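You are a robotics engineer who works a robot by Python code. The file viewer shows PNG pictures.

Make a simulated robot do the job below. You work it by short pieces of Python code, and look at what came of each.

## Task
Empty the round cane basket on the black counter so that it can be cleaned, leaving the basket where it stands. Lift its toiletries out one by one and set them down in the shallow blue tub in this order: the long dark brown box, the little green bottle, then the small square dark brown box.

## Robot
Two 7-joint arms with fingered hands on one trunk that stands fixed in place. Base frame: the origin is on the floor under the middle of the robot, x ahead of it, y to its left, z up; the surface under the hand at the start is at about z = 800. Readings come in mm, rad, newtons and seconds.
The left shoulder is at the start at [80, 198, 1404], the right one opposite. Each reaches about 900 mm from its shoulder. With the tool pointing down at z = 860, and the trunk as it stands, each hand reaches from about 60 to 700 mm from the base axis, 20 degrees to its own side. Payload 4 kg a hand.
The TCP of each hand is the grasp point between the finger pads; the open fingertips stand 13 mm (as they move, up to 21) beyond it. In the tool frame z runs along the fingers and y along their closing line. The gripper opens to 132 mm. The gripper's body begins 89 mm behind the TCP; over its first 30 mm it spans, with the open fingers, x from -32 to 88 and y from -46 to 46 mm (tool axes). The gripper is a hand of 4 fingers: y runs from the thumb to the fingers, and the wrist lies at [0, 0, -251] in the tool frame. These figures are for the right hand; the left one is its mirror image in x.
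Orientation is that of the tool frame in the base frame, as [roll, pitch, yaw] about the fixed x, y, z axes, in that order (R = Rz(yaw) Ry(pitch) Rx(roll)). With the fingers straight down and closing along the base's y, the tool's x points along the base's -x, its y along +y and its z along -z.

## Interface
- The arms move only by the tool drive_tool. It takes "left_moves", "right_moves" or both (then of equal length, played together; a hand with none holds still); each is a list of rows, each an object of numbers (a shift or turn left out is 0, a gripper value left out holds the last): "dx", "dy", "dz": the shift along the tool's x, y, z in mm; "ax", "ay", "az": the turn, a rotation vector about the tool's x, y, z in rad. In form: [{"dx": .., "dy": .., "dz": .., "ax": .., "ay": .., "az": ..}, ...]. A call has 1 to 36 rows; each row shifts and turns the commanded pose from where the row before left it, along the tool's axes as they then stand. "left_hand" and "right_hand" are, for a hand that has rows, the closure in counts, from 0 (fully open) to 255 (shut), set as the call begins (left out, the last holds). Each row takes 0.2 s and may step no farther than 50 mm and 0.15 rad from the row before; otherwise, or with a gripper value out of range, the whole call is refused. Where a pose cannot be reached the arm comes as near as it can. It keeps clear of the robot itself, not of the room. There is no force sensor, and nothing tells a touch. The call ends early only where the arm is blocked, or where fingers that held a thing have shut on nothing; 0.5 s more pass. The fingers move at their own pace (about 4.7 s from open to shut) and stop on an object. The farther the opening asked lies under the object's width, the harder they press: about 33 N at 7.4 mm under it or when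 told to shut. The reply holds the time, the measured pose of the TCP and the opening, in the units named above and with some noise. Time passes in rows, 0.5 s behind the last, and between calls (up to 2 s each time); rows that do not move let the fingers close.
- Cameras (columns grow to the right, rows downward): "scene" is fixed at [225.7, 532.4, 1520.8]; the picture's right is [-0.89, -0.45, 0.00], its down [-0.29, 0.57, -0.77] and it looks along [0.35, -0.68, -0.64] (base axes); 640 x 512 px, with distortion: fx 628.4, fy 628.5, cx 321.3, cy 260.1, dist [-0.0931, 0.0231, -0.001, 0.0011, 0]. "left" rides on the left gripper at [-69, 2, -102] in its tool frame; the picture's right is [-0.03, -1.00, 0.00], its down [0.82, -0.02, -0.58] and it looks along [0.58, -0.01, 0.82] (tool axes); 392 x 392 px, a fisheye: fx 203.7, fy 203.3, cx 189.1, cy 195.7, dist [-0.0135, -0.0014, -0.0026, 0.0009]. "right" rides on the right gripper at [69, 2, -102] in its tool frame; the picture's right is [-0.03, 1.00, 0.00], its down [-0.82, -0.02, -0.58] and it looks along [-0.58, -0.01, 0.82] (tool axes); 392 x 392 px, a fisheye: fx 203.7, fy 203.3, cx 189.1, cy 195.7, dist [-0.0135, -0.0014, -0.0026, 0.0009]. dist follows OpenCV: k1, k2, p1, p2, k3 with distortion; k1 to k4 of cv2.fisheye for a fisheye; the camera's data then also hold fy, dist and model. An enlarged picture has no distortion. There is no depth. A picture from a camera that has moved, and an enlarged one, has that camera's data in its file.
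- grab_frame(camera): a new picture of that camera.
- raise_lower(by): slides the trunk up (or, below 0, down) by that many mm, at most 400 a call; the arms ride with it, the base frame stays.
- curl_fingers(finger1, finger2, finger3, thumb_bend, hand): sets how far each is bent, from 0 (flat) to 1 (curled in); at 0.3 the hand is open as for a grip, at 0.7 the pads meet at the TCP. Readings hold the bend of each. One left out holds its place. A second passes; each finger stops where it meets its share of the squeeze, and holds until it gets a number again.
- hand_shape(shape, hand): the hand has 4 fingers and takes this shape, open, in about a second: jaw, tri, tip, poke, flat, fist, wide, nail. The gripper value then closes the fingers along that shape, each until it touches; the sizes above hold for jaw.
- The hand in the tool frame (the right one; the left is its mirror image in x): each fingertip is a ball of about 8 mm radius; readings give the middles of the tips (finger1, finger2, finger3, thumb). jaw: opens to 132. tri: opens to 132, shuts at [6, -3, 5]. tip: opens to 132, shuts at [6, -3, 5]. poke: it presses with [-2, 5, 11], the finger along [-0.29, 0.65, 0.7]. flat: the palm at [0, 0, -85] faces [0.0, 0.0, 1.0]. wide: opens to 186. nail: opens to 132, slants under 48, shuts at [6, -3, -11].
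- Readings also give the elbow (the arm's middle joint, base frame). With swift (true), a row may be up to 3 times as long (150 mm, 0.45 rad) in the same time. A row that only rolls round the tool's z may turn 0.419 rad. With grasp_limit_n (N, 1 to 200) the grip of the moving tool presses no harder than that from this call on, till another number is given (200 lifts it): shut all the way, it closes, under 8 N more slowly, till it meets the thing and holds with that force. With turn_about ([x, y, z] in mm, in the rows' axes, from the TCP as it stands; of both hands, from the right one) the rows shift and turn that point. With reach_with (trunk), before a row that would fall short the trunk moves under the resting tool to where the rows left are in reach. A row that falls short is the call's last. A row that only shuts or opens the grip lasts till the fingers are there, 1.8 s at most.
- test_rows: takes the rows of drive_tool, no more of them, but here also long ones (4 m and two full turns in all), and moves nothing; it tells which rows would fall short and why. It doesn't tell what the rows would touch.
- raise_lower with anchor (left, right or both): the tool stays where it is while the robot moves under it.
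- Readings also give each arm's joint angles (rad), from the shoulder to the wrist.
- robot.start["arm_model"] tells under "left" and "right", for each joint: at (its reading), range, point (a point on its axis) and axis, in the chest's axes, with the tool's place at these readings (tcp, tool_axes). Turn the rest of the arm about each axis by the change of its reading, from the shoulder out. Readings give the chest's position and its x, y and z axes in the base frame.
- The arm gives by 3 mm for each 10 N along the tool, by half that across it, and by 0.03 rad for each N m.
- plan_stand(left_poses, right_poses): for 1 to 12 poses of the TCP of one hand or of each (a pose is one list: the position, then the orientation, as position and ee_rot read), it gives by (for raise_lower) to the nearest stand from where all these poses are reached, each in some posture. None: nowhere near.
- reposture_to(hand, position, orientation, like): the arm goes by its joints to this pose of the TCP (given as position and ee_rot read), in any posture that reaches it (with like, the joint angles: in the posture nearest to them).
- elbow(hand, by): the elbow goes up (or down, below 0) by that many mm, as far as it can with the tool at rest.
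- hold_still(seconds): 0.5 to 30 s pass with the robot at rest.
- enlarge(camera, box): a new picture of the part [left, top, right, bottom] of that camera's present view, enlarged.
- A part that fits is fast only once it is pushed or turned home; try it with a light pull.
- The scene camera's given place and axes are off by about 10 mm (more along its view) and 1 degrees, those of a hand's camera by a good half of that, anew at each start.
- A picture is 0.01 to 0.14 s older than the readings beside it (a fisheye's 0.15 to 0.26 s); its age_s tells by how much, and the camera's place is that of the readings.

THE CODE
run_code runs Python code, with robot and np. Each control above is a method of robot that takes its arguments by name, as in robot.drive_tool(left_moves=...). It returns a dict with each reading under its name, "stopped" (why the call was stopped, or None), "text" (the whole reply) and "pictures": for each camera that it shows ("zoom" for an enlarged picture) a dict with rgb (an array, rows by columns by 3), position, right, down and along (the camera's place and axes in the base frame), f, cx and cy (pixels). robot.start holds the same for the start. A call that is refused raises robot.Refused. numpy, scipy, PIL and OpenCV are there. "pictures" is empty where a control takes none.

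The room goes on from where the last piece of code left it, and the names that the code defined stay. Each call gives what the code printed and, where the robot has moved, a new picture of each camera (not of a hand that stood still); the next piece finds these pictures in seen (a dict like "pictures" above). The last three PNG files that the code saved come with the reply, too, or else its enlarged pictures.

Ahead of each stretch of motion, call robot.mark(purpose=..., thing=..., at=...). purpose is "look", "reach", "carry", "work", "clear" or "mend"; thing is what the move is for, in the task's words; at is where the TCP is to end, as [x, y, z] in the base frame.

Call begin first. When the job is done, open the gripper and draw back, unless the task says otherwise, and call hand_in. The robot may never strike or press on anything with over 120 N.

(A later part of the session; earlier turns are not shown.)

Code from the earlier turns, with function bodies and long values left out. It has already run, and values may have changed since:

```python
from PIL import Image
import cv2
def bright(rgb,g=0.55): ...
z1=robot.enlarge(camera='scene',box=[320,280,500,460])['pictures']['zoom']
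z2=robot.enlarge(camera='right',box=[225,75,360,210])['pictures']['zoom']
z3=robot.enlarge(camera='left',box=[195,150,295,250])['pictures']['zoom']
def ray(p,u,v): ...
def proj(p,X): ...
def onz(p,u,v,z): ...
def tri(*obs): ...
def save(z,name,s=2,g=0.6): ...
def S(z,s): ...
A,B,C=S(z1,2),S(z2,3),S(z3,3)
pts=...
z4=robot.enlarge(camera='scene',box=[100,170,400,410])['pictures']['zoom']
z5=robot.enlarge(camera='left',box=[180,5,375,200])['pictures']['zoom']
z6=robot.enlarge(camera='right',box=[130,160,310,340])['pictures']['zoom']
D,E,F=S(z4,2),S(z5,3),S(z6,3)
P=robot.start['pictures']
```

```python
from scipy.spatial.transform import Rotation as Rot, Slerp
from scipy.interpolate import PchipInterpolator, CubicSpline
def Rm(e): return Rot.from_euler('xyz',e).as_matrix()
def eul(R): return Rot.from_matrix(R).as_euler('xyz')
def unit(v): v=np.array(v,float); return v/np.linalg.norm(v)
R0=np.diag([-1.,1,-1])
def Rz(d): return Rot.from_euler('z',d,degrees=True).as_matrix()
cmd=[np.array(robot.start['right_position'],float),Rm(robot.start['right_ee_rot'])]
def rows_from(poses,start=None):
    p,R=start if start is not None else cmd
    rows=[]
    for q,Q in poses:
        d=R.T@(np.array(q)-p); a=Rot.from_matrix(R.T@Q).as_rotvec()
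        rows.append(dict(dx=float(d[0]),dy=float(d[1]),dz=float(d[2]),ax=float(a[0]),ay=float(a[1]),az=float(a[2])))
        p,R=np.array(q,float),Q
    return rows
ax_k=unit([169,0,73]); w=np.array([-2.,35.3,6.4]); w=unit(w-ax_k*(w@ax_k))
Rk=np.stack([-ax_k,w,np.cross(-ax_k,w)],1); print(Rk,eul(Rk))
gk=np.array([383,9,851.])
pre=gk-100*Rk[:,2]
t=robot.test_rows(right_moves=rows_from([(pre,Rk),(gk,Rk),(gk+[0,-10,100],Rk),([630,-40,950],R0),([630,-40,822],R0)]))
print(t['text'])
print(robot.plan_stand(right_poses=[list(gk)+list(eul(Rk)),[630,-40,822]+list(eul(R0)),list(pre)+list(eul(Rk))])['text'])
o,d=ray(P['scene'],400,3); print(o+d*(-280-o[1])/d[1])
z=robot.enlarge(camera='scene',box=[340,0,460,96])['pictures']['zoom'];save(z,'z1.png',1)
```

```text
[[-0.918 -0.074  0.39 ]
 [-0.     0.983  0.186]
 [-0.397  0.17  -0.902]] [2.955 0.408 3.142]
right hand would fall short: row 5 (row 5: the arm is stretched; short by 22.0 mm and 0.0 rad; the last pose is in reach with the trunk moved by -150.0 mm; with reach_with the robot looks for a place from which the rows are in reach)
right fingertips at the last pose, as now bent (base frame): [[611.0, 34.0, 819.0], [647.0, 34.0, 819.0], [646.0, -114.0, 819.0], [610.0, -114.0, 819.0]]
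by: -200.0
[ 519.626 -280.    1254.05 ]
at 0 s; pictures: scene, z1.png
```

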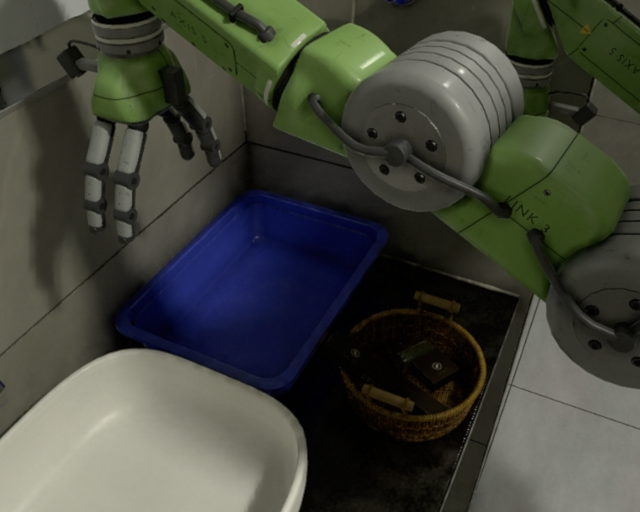

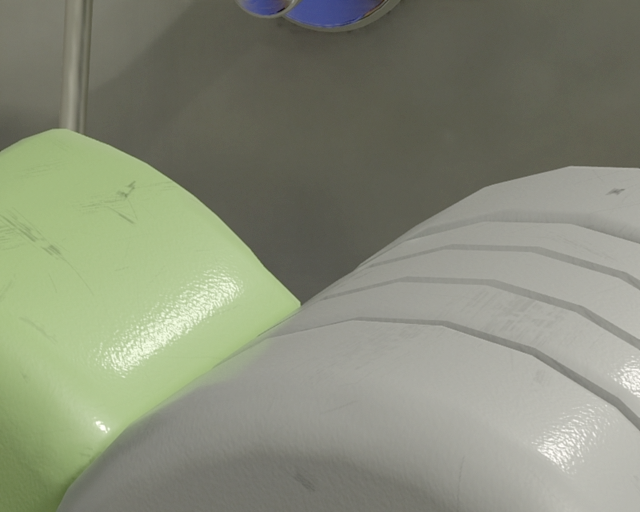

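```python
def path(way,n,start=None,ease=True):
    p0,Q0=start if start is not None else cmd
    ps=np.array([p0]+[w[0] for w in way],float); Rs=[Q0]+[w[1] for w in way]
    rv=np.array([Rot.from_matrix(R@Q0.T).as_rotvec() for R in Rs])
    seg=[max(np.linalg.norm(ps[i+1]-ps[i]),300*Rot.from_matrix(Rs[i].T@Rs[i+1]).magnitude(),1e-3) for i in range(len(way))]
    s=np.r_[0,np.cumsum(seg)];s/=s[-1]
    fp=PchipInterpolator(s,ps);fr=PchipInterpolator(s,rv)
    t=np.arange(1,n+1)/n
    u=0.75*(0.5-0.5*np.cos(np.pi*t))+0.25*t if ease else t
    return [(fp(x),Rot.from_rotvec(fr(x)).as_matrix()@Q0) for x in u]
def cnt(w): return int(round(255*(1-w/132)))
def go(poses,width=None,extra=0,**kw):
    global cmd,last
    rows=rows_from(poses)+[dict(dx=0.)]*extra
    if width is not None: kw['right_hand']=cnt(width)
    r=robot.drive_tool(right_moves=rows,**kw); last=r
    if poses: cmd=[np.array(poses[-1][0],float),poses[-1][1]]
    report(r); return r
def report(r):
    print('stopped',r['stopped'],'| pos',r['right_position'],'cmd',cmd[0].round(1),'roterr',Rot.from_matrix(cmd[1].T@Rm(r['right_ee_rot'])).as_rotvec().round(3),'w',r['right_width'])
    print(' tips',r['right_fingertips'],'bend',r['right_bend']);print(' q',r['right_joint angles'],'elbow',r['right_elbow'],'chest',r['chest position'],'left',r['left_position'])
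pp=path([(pre,Rk)],13)
print(robot.test_rows(right_moves=rows_from(pp))['text'])
robot.mark(purpose='reach',thing='the long dark brown box',at=[float(x) for x in gk])
r=go(pp,width=50)
print(r['text'])
```

```text
every row is in reach
right fingertips at the last pose, as now bent (base frame): [[322.0, 65.0, 944.0], [355.0, 65.0, 958.0], [366.0, -81.0, 933.0], [333.0, -81.0, 918.0]]
stopped None | pos [342.0, -10.5, 942.3] cmd [344.   -9.6 941.2] roterr [-0.002  0.    -0.001] w 50.1
 tips [[18.4, 32.4, 5.5], [-18.1, 33.9, 5.0], [-17.9, -33.1, 5.1], [17.0, -33.2, 4.5]] bend [0.55, 0.55, 0.55, 0.55]
 q [-0.714, -0.546, 0.374, 2.142, 2.436, 1.859, 1.632] elbow [17.6, -251.1, 1084.2] chest [2.4, -0.7, 1401.7] left [622.8, 127.5, 1174.3]
clock: 3.1
left_position: [622.8, 127.5, 1174.3]
left_ee_rot: [-3.14, -0.001, 3.142]
left_width: 131.9
left_shape: jaw
left_bend: [0.3, 0.3, 0.3, 0.3]
left_fingertips: [[-17.8, 73.8, 4.3], [17.7, 74.4, 5.1], [18.3, -73.9, 4.6], [-17.9, -73.7, 5.7]]
left_joint angles: [-0.129, 0.611, 1.187, 0.195, 2.039, 2.648, -2.545]
left_elbow: [330.6, 167.7, 1334.7]
right_position: [342.0, -10.5, 942.3]
right_ee_rot: [2.954, 0.408, -3.14]
right_width: 50.1
right_shape: jaw
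right_bend: [0.55, 0.55, 0.55, 0.55]
right_fingertips: [[18.4, 32.4, 5.5], [-18.1, 33.9, 5.0], [-17.9, -33.1, 5.1], [17.0, -33.2, 4.5]]
right_joint angles: [-0.714, -0.546, 0.374, 2.142, 2.436, 1.859, 1.632]
right_elbow: [17.6, -251.1, 1084.2]
right joints allow a turn about the tool's z of: [1.396, -4.712]
trunk travel left (down, up): [-814.0, 26.0]
chest position: [2.4, -0.7, 1401.7]
chest axes: [[1.0, 0.0, -0.002], [0.0, 1.0, 0.0001], [0.002, -0.0001, 1.0]]
at 3 s; pictures: scene, right
```

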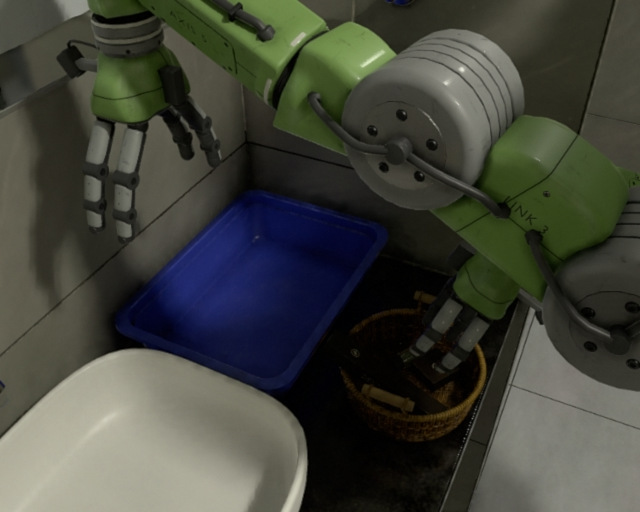

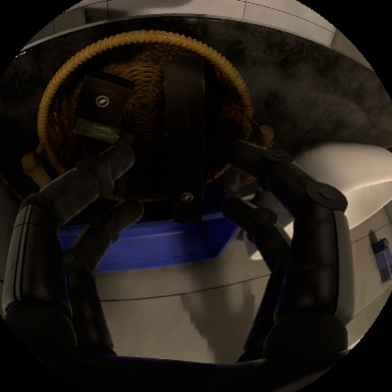

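```python
r1=r
f1=robot.grab_frame(camera='right')['pictures']['right']
y1=robot.enlarge(camera='right',box=[50,30,260,240])['pictures']['zoom']
y2=robot.enlarge(camera='scene',box=[330,250,560,440])['pictures']['zoom']
save(f1,'z0.png',3,0.5);save(y1,'z1.png',3,0.5);save(y2,'z2.png',2)
print({a:(b if a!='rgb' else b.shape) for a,b in y1.items()})
```

```text
{'position': array([ 239.6,  -27.4, 1008.6]), 'right': array([-0.051,  0.982,  0.182]), 'down': array([ 0.525, -0.128,  0.841]), 'along': array([ 0.849,  0.139, -0.509]), 'f': 227.7, 'cx': 278.3, 'cy': 330.8, 'age_s': 0.237, 'rgb': (392, 392, 3)}
at 3 s; pictures: z0.png, z1.png, z2.png
```

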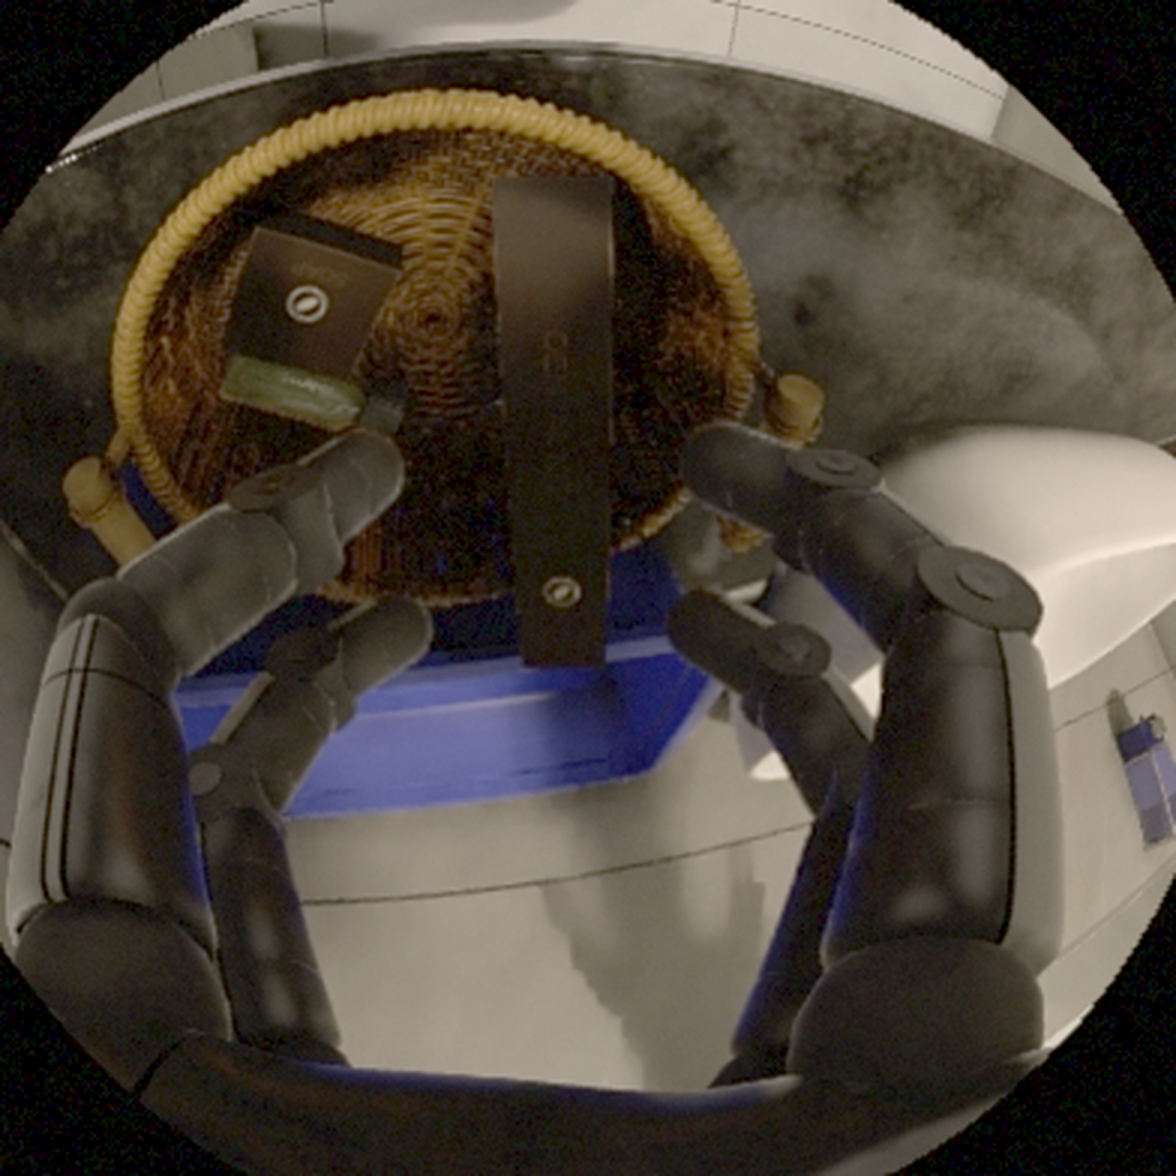

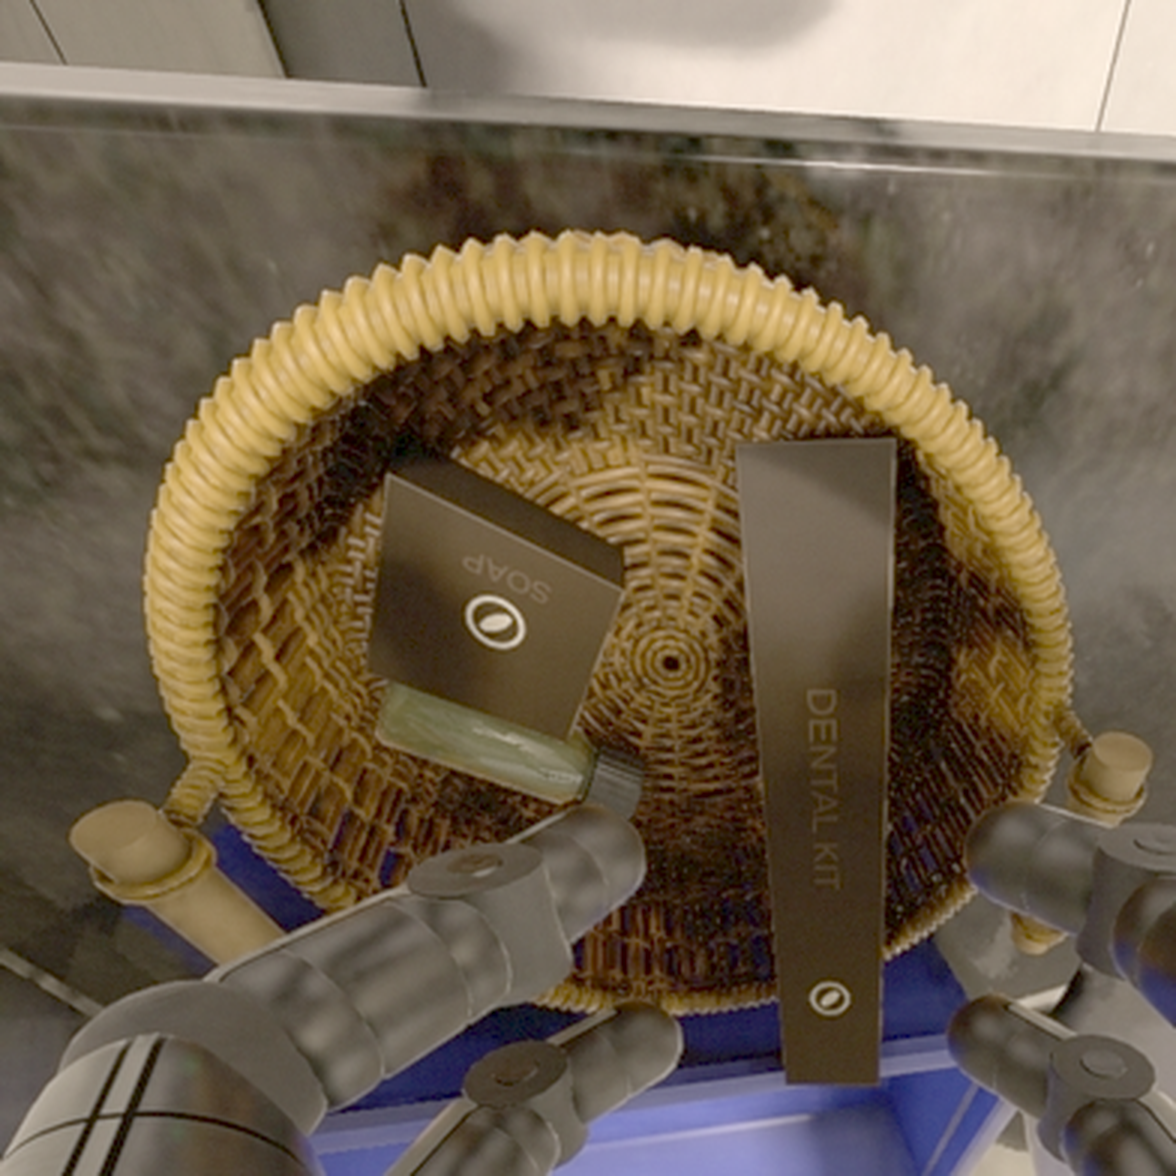

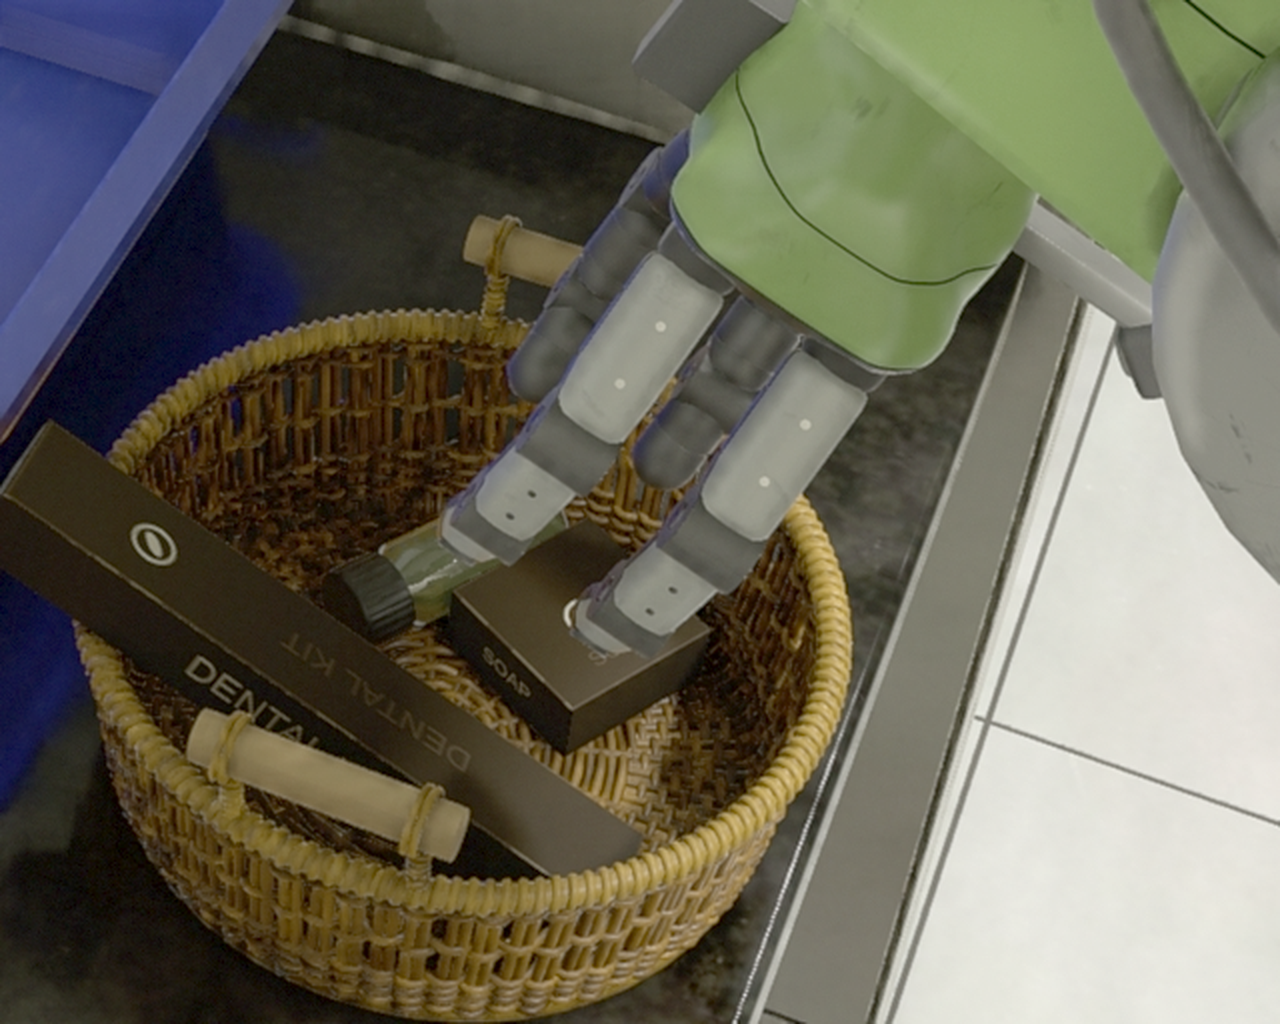

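```python
from scipy.optimize import least_squares
def tag(z,cam,rd=None):
    z['cam']=cam
    if cam!='scene': z['T']=(np.array(rd[cam+'_position'],float),Rm(rd[cam+'_ee_rot']))
for z in (z1,z4,y2,P['scene']): tag(z,'scene')
for z in (z2,z6,P['right']): tag(z,'right',robot.start)
for z in (z3,z5,P['left']): tag(z,'left',robot.start)
for z in (y1,f1): tag(z,'right',r1)
G,H,F1,F0=S(y1,3),S(y2,2),S(f1,3),S(P['right'],3)
SC=S(P['scene'],2)
pts={
'soaplogo':[A(786,484),B(238,641),C(647,612),G(494,622)],
's1':[A(643,459),B(238,745),C(651,502),G(568,742)],
's2':[A(769,584),B(337,618),C(523,630),G(625,591)],
's3':[A(915,499),B(228,541),C(660,703),G(387,473)],
's4':[A(786,379),C(783,577),G(367,673)],
'kitlogo':[A(327,408),C(464,423),G(830,998)],
'khp':[A(168,354),C(428,330),G(879,1083)],
'khm':[A(217,277),C(588,301),G(786,1082)],
'khpl':[A(131,405),C(398,253)],
'klm':[A(843,716),B(457,518),C(402,705),G(737,446)],
'klp':[B(582,513),C(282,720),G(894,439)],
'hp+':[A(372,610),C(188,578)],
'hp-':[A(648,713),B(838,682),G(1123,753)],
'hm-':[A(905,160),B(122,692),G(113,827)],
'bc':[B(311,701),C(517,487),G(671,662)],
}
T1=y1['T']
def W(T,x): return T[0]+T[1]@np.array(x,float)
known=[(W(T1,[-17.9,-33.1,5.1]),H(540,370),2.),(W(T1,[17.5,-33.2,4.8]),H(665,458),2.),
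       (W(T1,[18,33,5]),G(1022,855),1.),(W(T1,[-18,33,5]),G(990,1037),1.),(W(T1,[-18,-33,5]),G(641,1045),1.),(W(T1,[18,-33,5]),G(591,858),1.)]
ci={'scene':0,'right':1,'left':2}
def corr(p,c):
    c=c[6*ci[p['cam']]:6*ci[p['cam']]+6]
    M=np.stack([p['right'],p['down'],p['along']],1)
    M2=M@Rot.from_rotvec(c[3:]).as_matrix()
    q=dict(p); q['position']=p['position']+M@c[:3]; q['right'],q['down'],q['along']=M2.T
    return q
def BA(pts,known):
    names=list(pts); X0=np.array([tri(*pts[n])[0] for n in names])
    sig=np.r_[[7,7,12],[.012]*3,[3.5]*3,[.007]*3,[4]*3,[.008]*3]
    def pre_(o):
        p,u,v=o; _,d=ray(p,u,v); M=np.stack([p['right'],p['down'],p['along']],1); return p['position'],M,np.linalg.solve(M,d),ci[p['cam']]
    ob=[(i,None,pre_(o),0.5) for i,n in enumerate(names) for o in pts[n]]+[(None,X,pre_(o),s) for X,o,s in known]
    def res(x):
        c=x[:18];X=x[18:].reshape(-1,3);out=[c/sig]
        Rs=[Rot.from_rotvec(c[6*k+3:6*k+6]).as_matrix() for k in range(3)]
        for i,Xk,(o,M,dc,k),s in ob:
            Xi=X[i] if i is not None else Xk
            d=M@Rs[k]@dc; d/=np.linalg.norm(d); e=Xi-(o+M@c[6*k:6*k+3]); out.append((e-d*(e@d))/s)
        return np.concatenate(out)
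    s=least_squares(res,np.r_[np.zeros(18),X0.ravel()],x_scale=np.r_[sig,np.ones(X0.size)],loss='soft_l1',f_scale=2)
    rr=s.fun[18:].reshape(-1,3)
    print('cam',s.x[:18].reshape(3,6)); print('res',np.linalg.norm(rr,axis=1).round(1))
    return s.x[:18],dict(zip(names,s.x[18:].reshape(-1,3)))
cal,X=BA(pts,known)
for k,v in X.items(): print(k,v.round(1))
def cray(o): return ray(corr(o[0],cal),o[1],o[2])
def conz(o,z): return onz(corr(o[0],cal),o[1],o[2],z)
def toolpt(o,x):
    p,R=o[0]['T']; a,d=cray(o); a=R.T@(a-p); d=R.T@d; return (a+d*(x-a[0])/d[0]).round(1)
for n,o,x in [('f1 PIP',F1(983,580),29),('f1 PIP outer',F1(1042,610),28),('f1 DIP',F1(835,465),28),('f1 DIP outer',F1(882,478),27),('f1 tip',F1(722,462),18),('th DIP',F1(270,487),28),('th PIP',F1(105,600),28),('f3 PIP',F1(205,777),-7),('f2 DIP',F1(795,650),-8),('open PIP',F0(1025,597),29),('open DIP',F0(965,485),28)]: print(n,toolpt(o,x))
# rim circle
rim=[G(590,278),G(350,335),G(215,460),G(183,600),G(225,770),G(850,352),G(1000,520),G(1050,680),G(720,1000),G(930,925),A(600,175),A(400,220),A(950,310),A(1045,500),A(940,705),A(720,778),A(480,740),A(300,590),B(530,398),B(735,570),B(250,490),B(240,1005),C(520,897),C(955,480),C(700,277),C(230,460)]
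rays=[cray(o) for o in rim]
def rr(x): return [np.linalg.norm((a+d*(x[2]-a[2])/d[2])[:2]-x[:2])-x[3] for a,d in rays]
s=least_squares(rr,[376,-31,870,97]); print(s.x,s.fun.round(1)); rimc=s.x
```

```text
cam [[-5.646 -3.164 -3.219 -0.003  0.004  0.005]
 [ 3.537 -0.497 10.505  0.003  0.001 -0.011]
 [ 1.961  4.355  2.488 -0.001 -0.004  0.001]]
res [0.4 0.5 0.7 0.4 0.6 1.4 1.4 0.3 0.5 2.  1.4 1.2 0.3 0.9 0.5 0.4 1.  1.8
 0.6 0.6 0.3 0.7 0.3 0.3 0.3 0.3 0.2 0.1 0.1 0.1 0.6 1.3 0.8 1.3 0.6 0.3
 0.6 0.3 0.3 0.5 1.4 1.  0.4 0.6 1.  1.  5.9 2.  0.6 0.4 0.4 0.5 0.9 0.9]
soaplogo [347.  -70.8 826. ]
s1 [382.9 -62.9 825.9]
s2 [340.4 -38.5 825.6]
s3 [315.9 -80.9 826.4]
s4 [ 359.  -105.5  825.5]
kitlogo [443.9   7.8 886.4]
khp [478.   24.7 905.1]
khm [481.4  -9.  898.1]
khpl [485.9  29.  887.3]
klm [311.6  -9.3 824.2]
klp [309.4  24.7 829.5]
hp+ [406.9  66.2 895.9]
hp- [341.9  64.9 895.9]
hm- [ 342.5 -127.3  895.3]
bc [373.1 -31.7 805.9]
f1 PIP [ 29.   51.7 -46.3]
f1 PIP outer [ 28.   58.7 -51. ]
f1 DIP [ 28.   44.9 -14.2]
f1 DIP outer [ 27.   52.6 -15.9]
f1 tip [18.  33.   8.7]
th DIP [ 28.  -39.1 -18.9]
th PIP [ 28.  -51.3 -47.2]
f3 PIP [ -7.  -52.1 -46.1]
f2 DIP [ -8.   45.2 -14.7]
open PIP [ 29.   58.6 -48.1]
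open DIP [ 28.   70.1 -15.4]
[374.792 -30.848 865.924  96.591] [ 0.3  0.2  0.5 -0.4 -0.3  0.3 -2.  -1.3 -0.8  2.7 -0.3  0.4 -0.8 -0.2
 -0.4 -0.6  0.9 -0.4  0.4  0.3  2.  -0.8  0.3 -0.1  0.1  0.1]
at 3 s; pictures: none, as the robot has not moved
```

```python
known2=[(a,b,s*3) for a,b,s in known]
cal,X=BA(pts,known2)
for k,v in X.items(): print(k,v.round(1))
rays=[cray(o) for o in rim]
s=least_squares(rr,[376,-31,870,97]); print(s.x); rimc=s.x
for n,o,x in [('f1 PIP',F1(983,580),29),('f1 DIP',F1(835,465),28),('f1 tip',G(1022,855),18),('f2 tip',G(990,1037),-18),('th DIP',F1(270,487),28),('f3 PIP',F1(205,777),-7),('f2 DIP',F1(795,650),-8)]: print(n,toolpt(o,x))
def hand_spheres(w,which=(0,1,2,3)):
    out=[]
    ws=w if np.iterable(w) else [w]*4
    for i,(sx,sy) in enumerate([(1,1),(-1,1),(-1,-1),(1,-1)]):
        if i not in which: continue
        w=ws[i]
        ch=np.array([[w/2+8,5,8.3],[44+(w-50)*26/82,-15,10.5],[52+(w-50)*6.7/82,-47,12],[36,-89,12]])
        for a,b in zip(ch[:-1],ch[1:]):
            for t in np.linspace(0,1,6):
                c=a+(b-a)*t; out.append([18*sx,sy*c[0],c[1],c[2]])
    out+= [[72,0,-105,18]]
    return np.array(out)
def dseg(Pp,a,b):
    t=np.clip((Pp-a)@(b-a)/((b-a)@(b-a)),0,1); return np.linalg.norm(Pp-a-t[:,None]*(b-a),axis=1)
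def basket_clear(p,R,w,which=(0,1,2,3)):
    h=hand_spheres(w,which); Pp=p+h[:,:3]@R.T; r=h[:,3]
    rad=np.linalg.norm(Pp[:,:2]-rimc[:2],axis=1)
    drim=np.hypot(rad-rimc[3],Pp[:,2]-rimc[2])-4.7-r
    dwall=dseg(np.c_[rad,Pp[:,2]],np.array([87,805.]),np.array([rimc[3],rimc[2]]))-2.5-r
    dhp=dseg(Pp,X['hp-'],X['hp+'])-7.5-r; dhm=dseg(Pp,X['hm-'],X['hm-']+[65,0,0])-7.5-r
    return np.array([drim.min(),dwall.min(),dhp.min(),dhm.min(),(Pp[:,2]-r).min()-806]).round(1)
ax_k=unit(X['khp']+X['khm']-X['klp']-X['klm']); w=X['khp']+X['klp']-X['khm']-X['klm']; print('width',np.linalg.norm(w)/2); w=unit(w-ax_k*(w@ax_k))
Rk=np.stack([-ax_k,w,np.cross(-ax_k,w)],1); kc=(X['khp']+X['khm']+X['klp']+X['klm'])/4+10*Rk[:,2]; print(Rk,kc)
for roll in [0,4,7,10]:
    for al in [-15,-10,-5,0]:
        R=Rk@Rot.from_euler('x',-roll,degrees=True).as_matrix(); g=kc+al*ax_k-5*R[:,2]
        print(roll,al,g.round(1),np.min([basket_clear(g-t*R[:,2],R,47) for t in range(0,80,4)],axis=0))
```

```text
cam [[-5.348 -3.076 -3.78  -0.002  0.004  0.004]
 [ 3.344 -0.463  9.872  0.003 -0.    -0.012]
 [ 1.934  4.585  2.444 -0.001 -0.004  0.001]]
res [0.4 0.5 0.7 0.5 0.6 1.4 1.4 0.3 0.5 2.  1.4 1.2 0.3 0.9 0.5 0.4 1.  1.8
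 0.7 0.6 0.3 0.6 0.3 0.3 0.3 0.3 0.2 0.1 0.1 0.1 0.6 1.3 0.8 1.3 0.6 0.3
 0.6 0.3 0.3 0.4 1.4 1.  0.4 0.7 1.1 1.  5.9 2.  0.2 0.1 0.1 0.2 0.3 0.4]
soaplogo [346.6 -71.3 826.4]
s1 [382.5 -63.4 826.2]
s2 [340.  -39.  825.8]
s3 [315.5 -81.4 826.7]
s4 [ 358.6 -106.   825.8]
kitlogo [443.5   7.4 886.6]
khp [477.6  24.3 905.3]
khm [481.   -9.4 898.4]
khpl [485.5  28.6 887.5]
klm [311.1  -9.8 824.4]
klp [308.9  24.2 829.8]
hp+ [406.4  65.9 896.1]
hp- [341.4  64.5 896.1]
hm- [ 342.1 -127.7  895.7]
bc [372.7 -32.2 806.2]
[374.37  -31.33  866.185  96.65 ]
f1 PIP [ 29.   52.  -46.3]
f1 DIP [ 28.   45.  -13.8]
f1 tip [18.  33.5  5.8]
f2 tip [-18.   32.4   5.1]
th DIP [ 28.  -39.8 -18.8]
f3 PIP [ -7.  -52.6 -46.5]
f2 DIP [ -8.   45.1 -14.7]
width 34.57280714261437
[[-0.915 -0.081  0.396]
 [-0.002  0.981  0.196]
 [-0.404  0.179 -0.897]] [398.615   9.278 855.51 ]
0 -15 [382.9   8.3 853.9] [ 0.8  3.  -4.6 51.4 22.3]
0 -10 [387.5   8.3 856. ] [ 2.   4.2 -4.1 51.7 24.3]
0 -5 [392.1   8.3 858. ] [ 3.1  5.3 -3.7 52.2 26.3]
0 0 [396.6   8.3 860. ] [ 2.7  4.9 -3.5 52.6 28.3]
4 -15 [382.9   7.9 853.9] [ 2.9  5.1  0.  45.2 20.3]
4 -10 [387.5   7.9 855.9] [ 4.4  6.6  0.1 45.6 22.3]
4 -5 [392.1   8.  857.9] [ 5.6  7.8  0.3 46.1 24.3]
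4 0 [396.7   8.  859.9] [ 3.9  6.1  0.6 46.7 26.4]
7 -15 [383.    7.7 853.8] [ 4.7  6.9  3.  40.1 18.8]
7 -10 [387.6   7.7 855.8] [ 6.3  8.5  3.2 40.5 20.9]
7 -5 [392.1   7.7 857.8] [ 6.5  8.7  3.3 41.2 22.9]
7 0 [396.7   7.7 859.9] [ 5.   7.2  3.3 41.9 24.9]
10 -15 [383.    7.4 853.7] [ 6.7  8.9  5.8 34.7 17.4]
10 -10 [387.6   7.4 855.7] [ 8.4 10.6  5.8 35.2 19.4]
10 -5 [392.2   7.5 857.8] [ 7.5  9.7  5.9 36.  21.5]
10 0 [396.7   7.5 859.8] [ 6.3  8.5  5.7 36.8 23.5]
at 3 s; pictures: none, as the robot has not moved
```

```python
cmd[0]=cmd[0]+0.8*(np.array(r1['right_position'])-cmd[0])
Rg=Rk@Rot.from_euler('x',-8,degrees=True).as_matrix(); gk=kc-6*ax_k-4.5*Rg[:,2]
pp=path([(gk-55*Rg[:,2],Rg),(gk,Rg)],9)
print([basket_clear(p,R,48) for p,R in pp])
t=robot.test_rows(right_moves=rows_from(pp))['text'];print(t)
if t.startswith('every'):
    robot.mark(purpose='reach',thing='the long dark brown box',at=[float(x) for x in gk])
    r2=go(pp,width=47)
    y3=robot.enlarge(camera='right',box=[70,60,300,290])['pictures']['zoom'];tag(y3,'right',r2)
    y4=robot.enlarge(camera='scene',box=[320,280,500,460])['pictures']['zoom'];tag(y4,'scene')
    save(y3,'z1.png',3,0.5);save(y4,'z2.png',2)
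```

```text
[array([ 58.5,  60.7,  41.7,  65.7, 106. ]), array([54.3, 56.5, 37. , 59.7, 97.4]), array([48.8, 51. , 32.1, 50.6, 85.6]), array([42.2, 44.4, 28.4, 41.2, 72.3]), array([34.8, 37. , 23.3, 36.9, 58.8]), array([26.6, 28.8, 15.9, 39. , 45.7]), array([18.3, 20.5, 10.5, 44.5, 34.4]), array([10.5, 12.7,  6.4, 49. , 26. ]), array([ 6.4,  8.6,  3.8, 51.8, 21.4])]
every row is in reach
right fingertips at the last pose, as now bent (base frame): [[372.0, 42.0, 856.0], [405.0, 42.0, 871.0], [414.0, -20.0, 851.0], [381.0, -20.0, 836.0]]
stopped None | pos [391.5, 7.4, 857.7] cmd [391.4   7.8 857. ] roterr [ 0.001 -0.001  0.005] w 45.9
 tips [[17.7, 30.6, 5.2], [-18.0, 30.5, 4.9], [-18.2, -30.9, 5.7], [18.8, -31.1, 5.1]] bend [0.56, 0.56, 0.56, 0.56]
 q [-0.52, -0.391, 0.192, 1.895, 2.854, 1.388, 1.613] elbow [26.6, -228.8, 1071.9] chest [2.6, -0.6, 1401.6] left [622.9, 127.6, 1174.2]
at 6 s; pictures: scene, right, z1.png, z2.png
```

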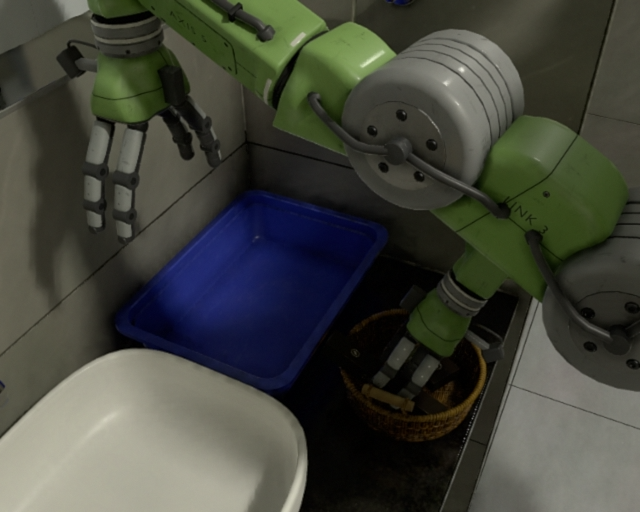

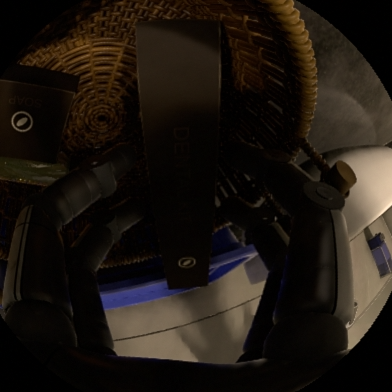

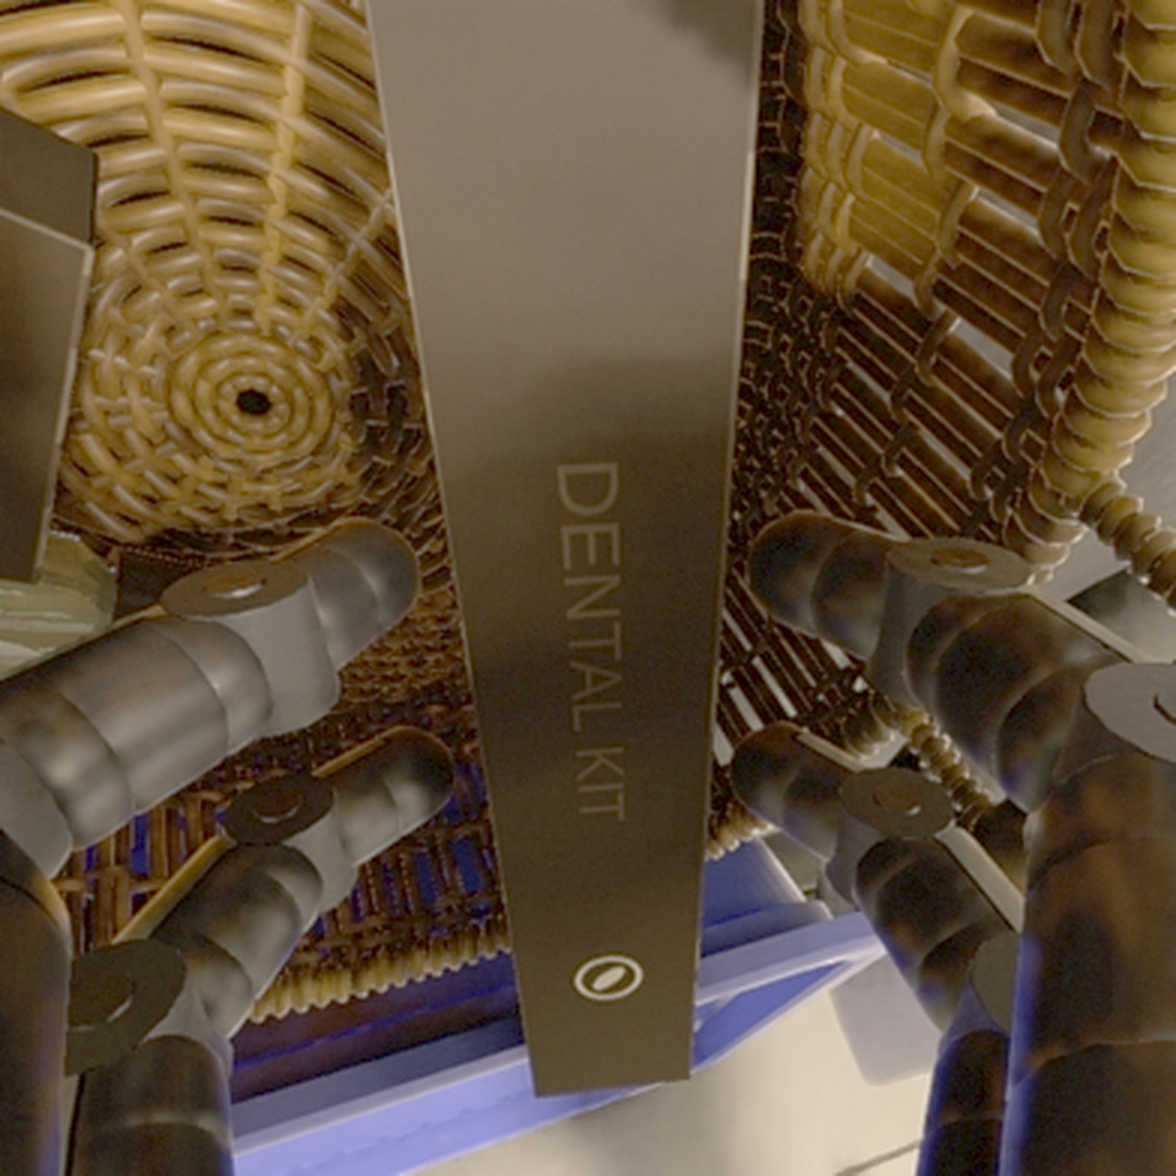

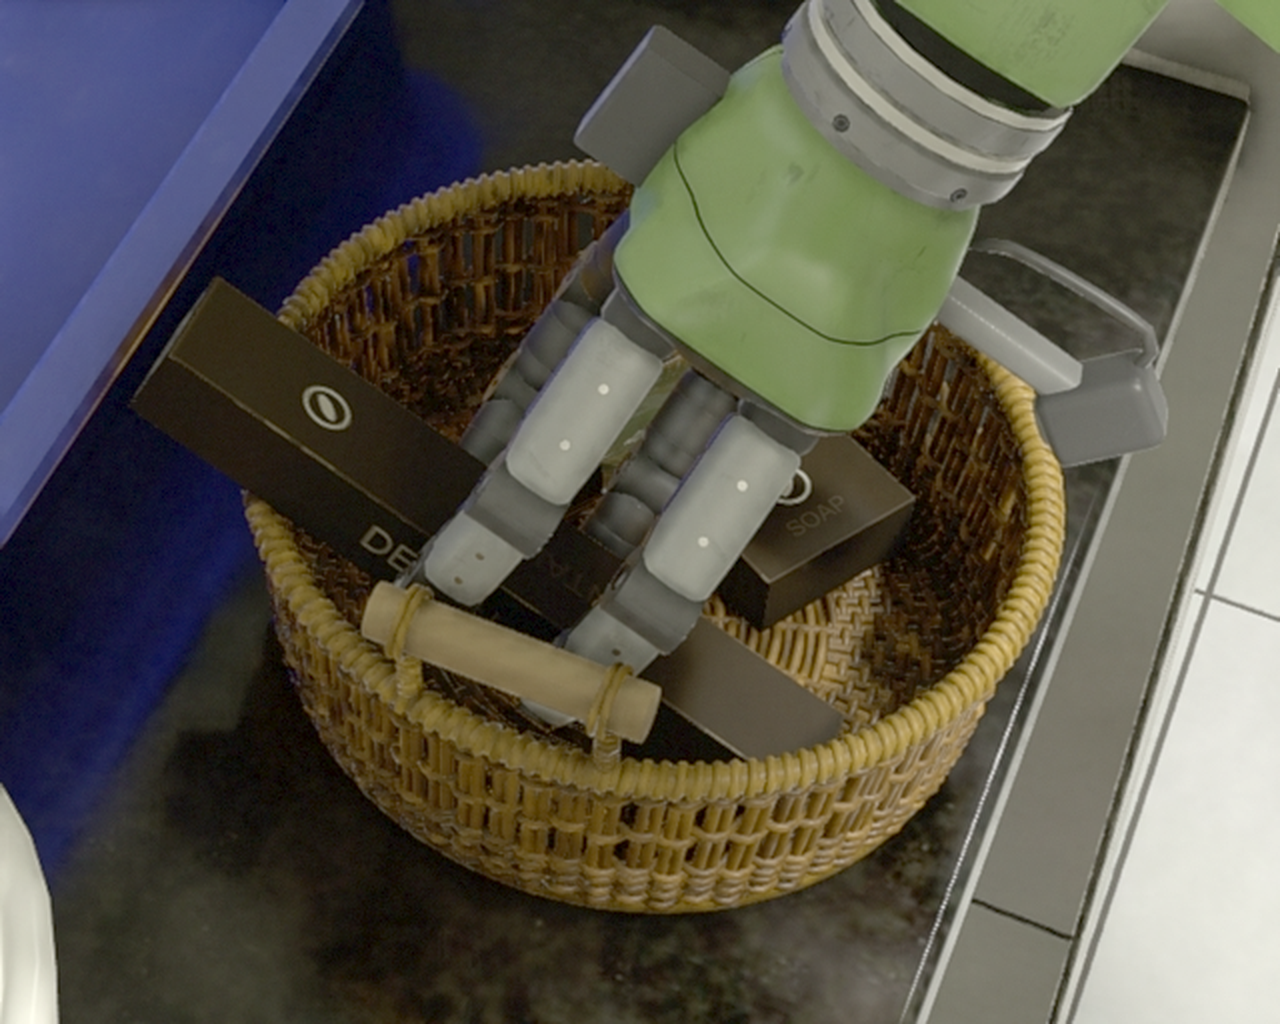

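```python
f2=robot.grab_frame(camera='right')['pictures']['right'];tag(f2,'right',r2)
r3=go([],width=0,extra=1,grasp_limit_n=10)
print(r3['clock'])
y5=robot.enlarge(camera='right',box=[70,60,300,290])['pictures']['zoom'];tag(y5,'right',r3)
y6=robot.enlarge(camera='scene',box=[320,280,500,460])['pictures']['zoom'];tag(y6,'scene')
save(y5,'z1.png',3,0.5);save(y6,'z2.png',2)
```

```text
stopped None | pos [391.6, 7.4, 857.7] cmd [391.4   7.8 857. ] roterr [ 0.001 -0.001  0.005] w 29.6
 tips [[18.2, 22.5, 4.5], [-18.4, 22.4, 5.4], [-17.2, -22.4, 4.4], [17.9, -23.5, 4.7]] bend [0.61, 0.61, 0.61, 0.61]
 q [-0.52, -0.391, 0.192, 1.895, 2.852, 1.388, 1.611] elbow [26.6, -228.8, 1071.9] chest [2.6, -0.7, 1401.6] left [622.9, 127.5, 1174.3]
7.3
at 7 s; pictures: scene, right, z1.png, z2.png
```

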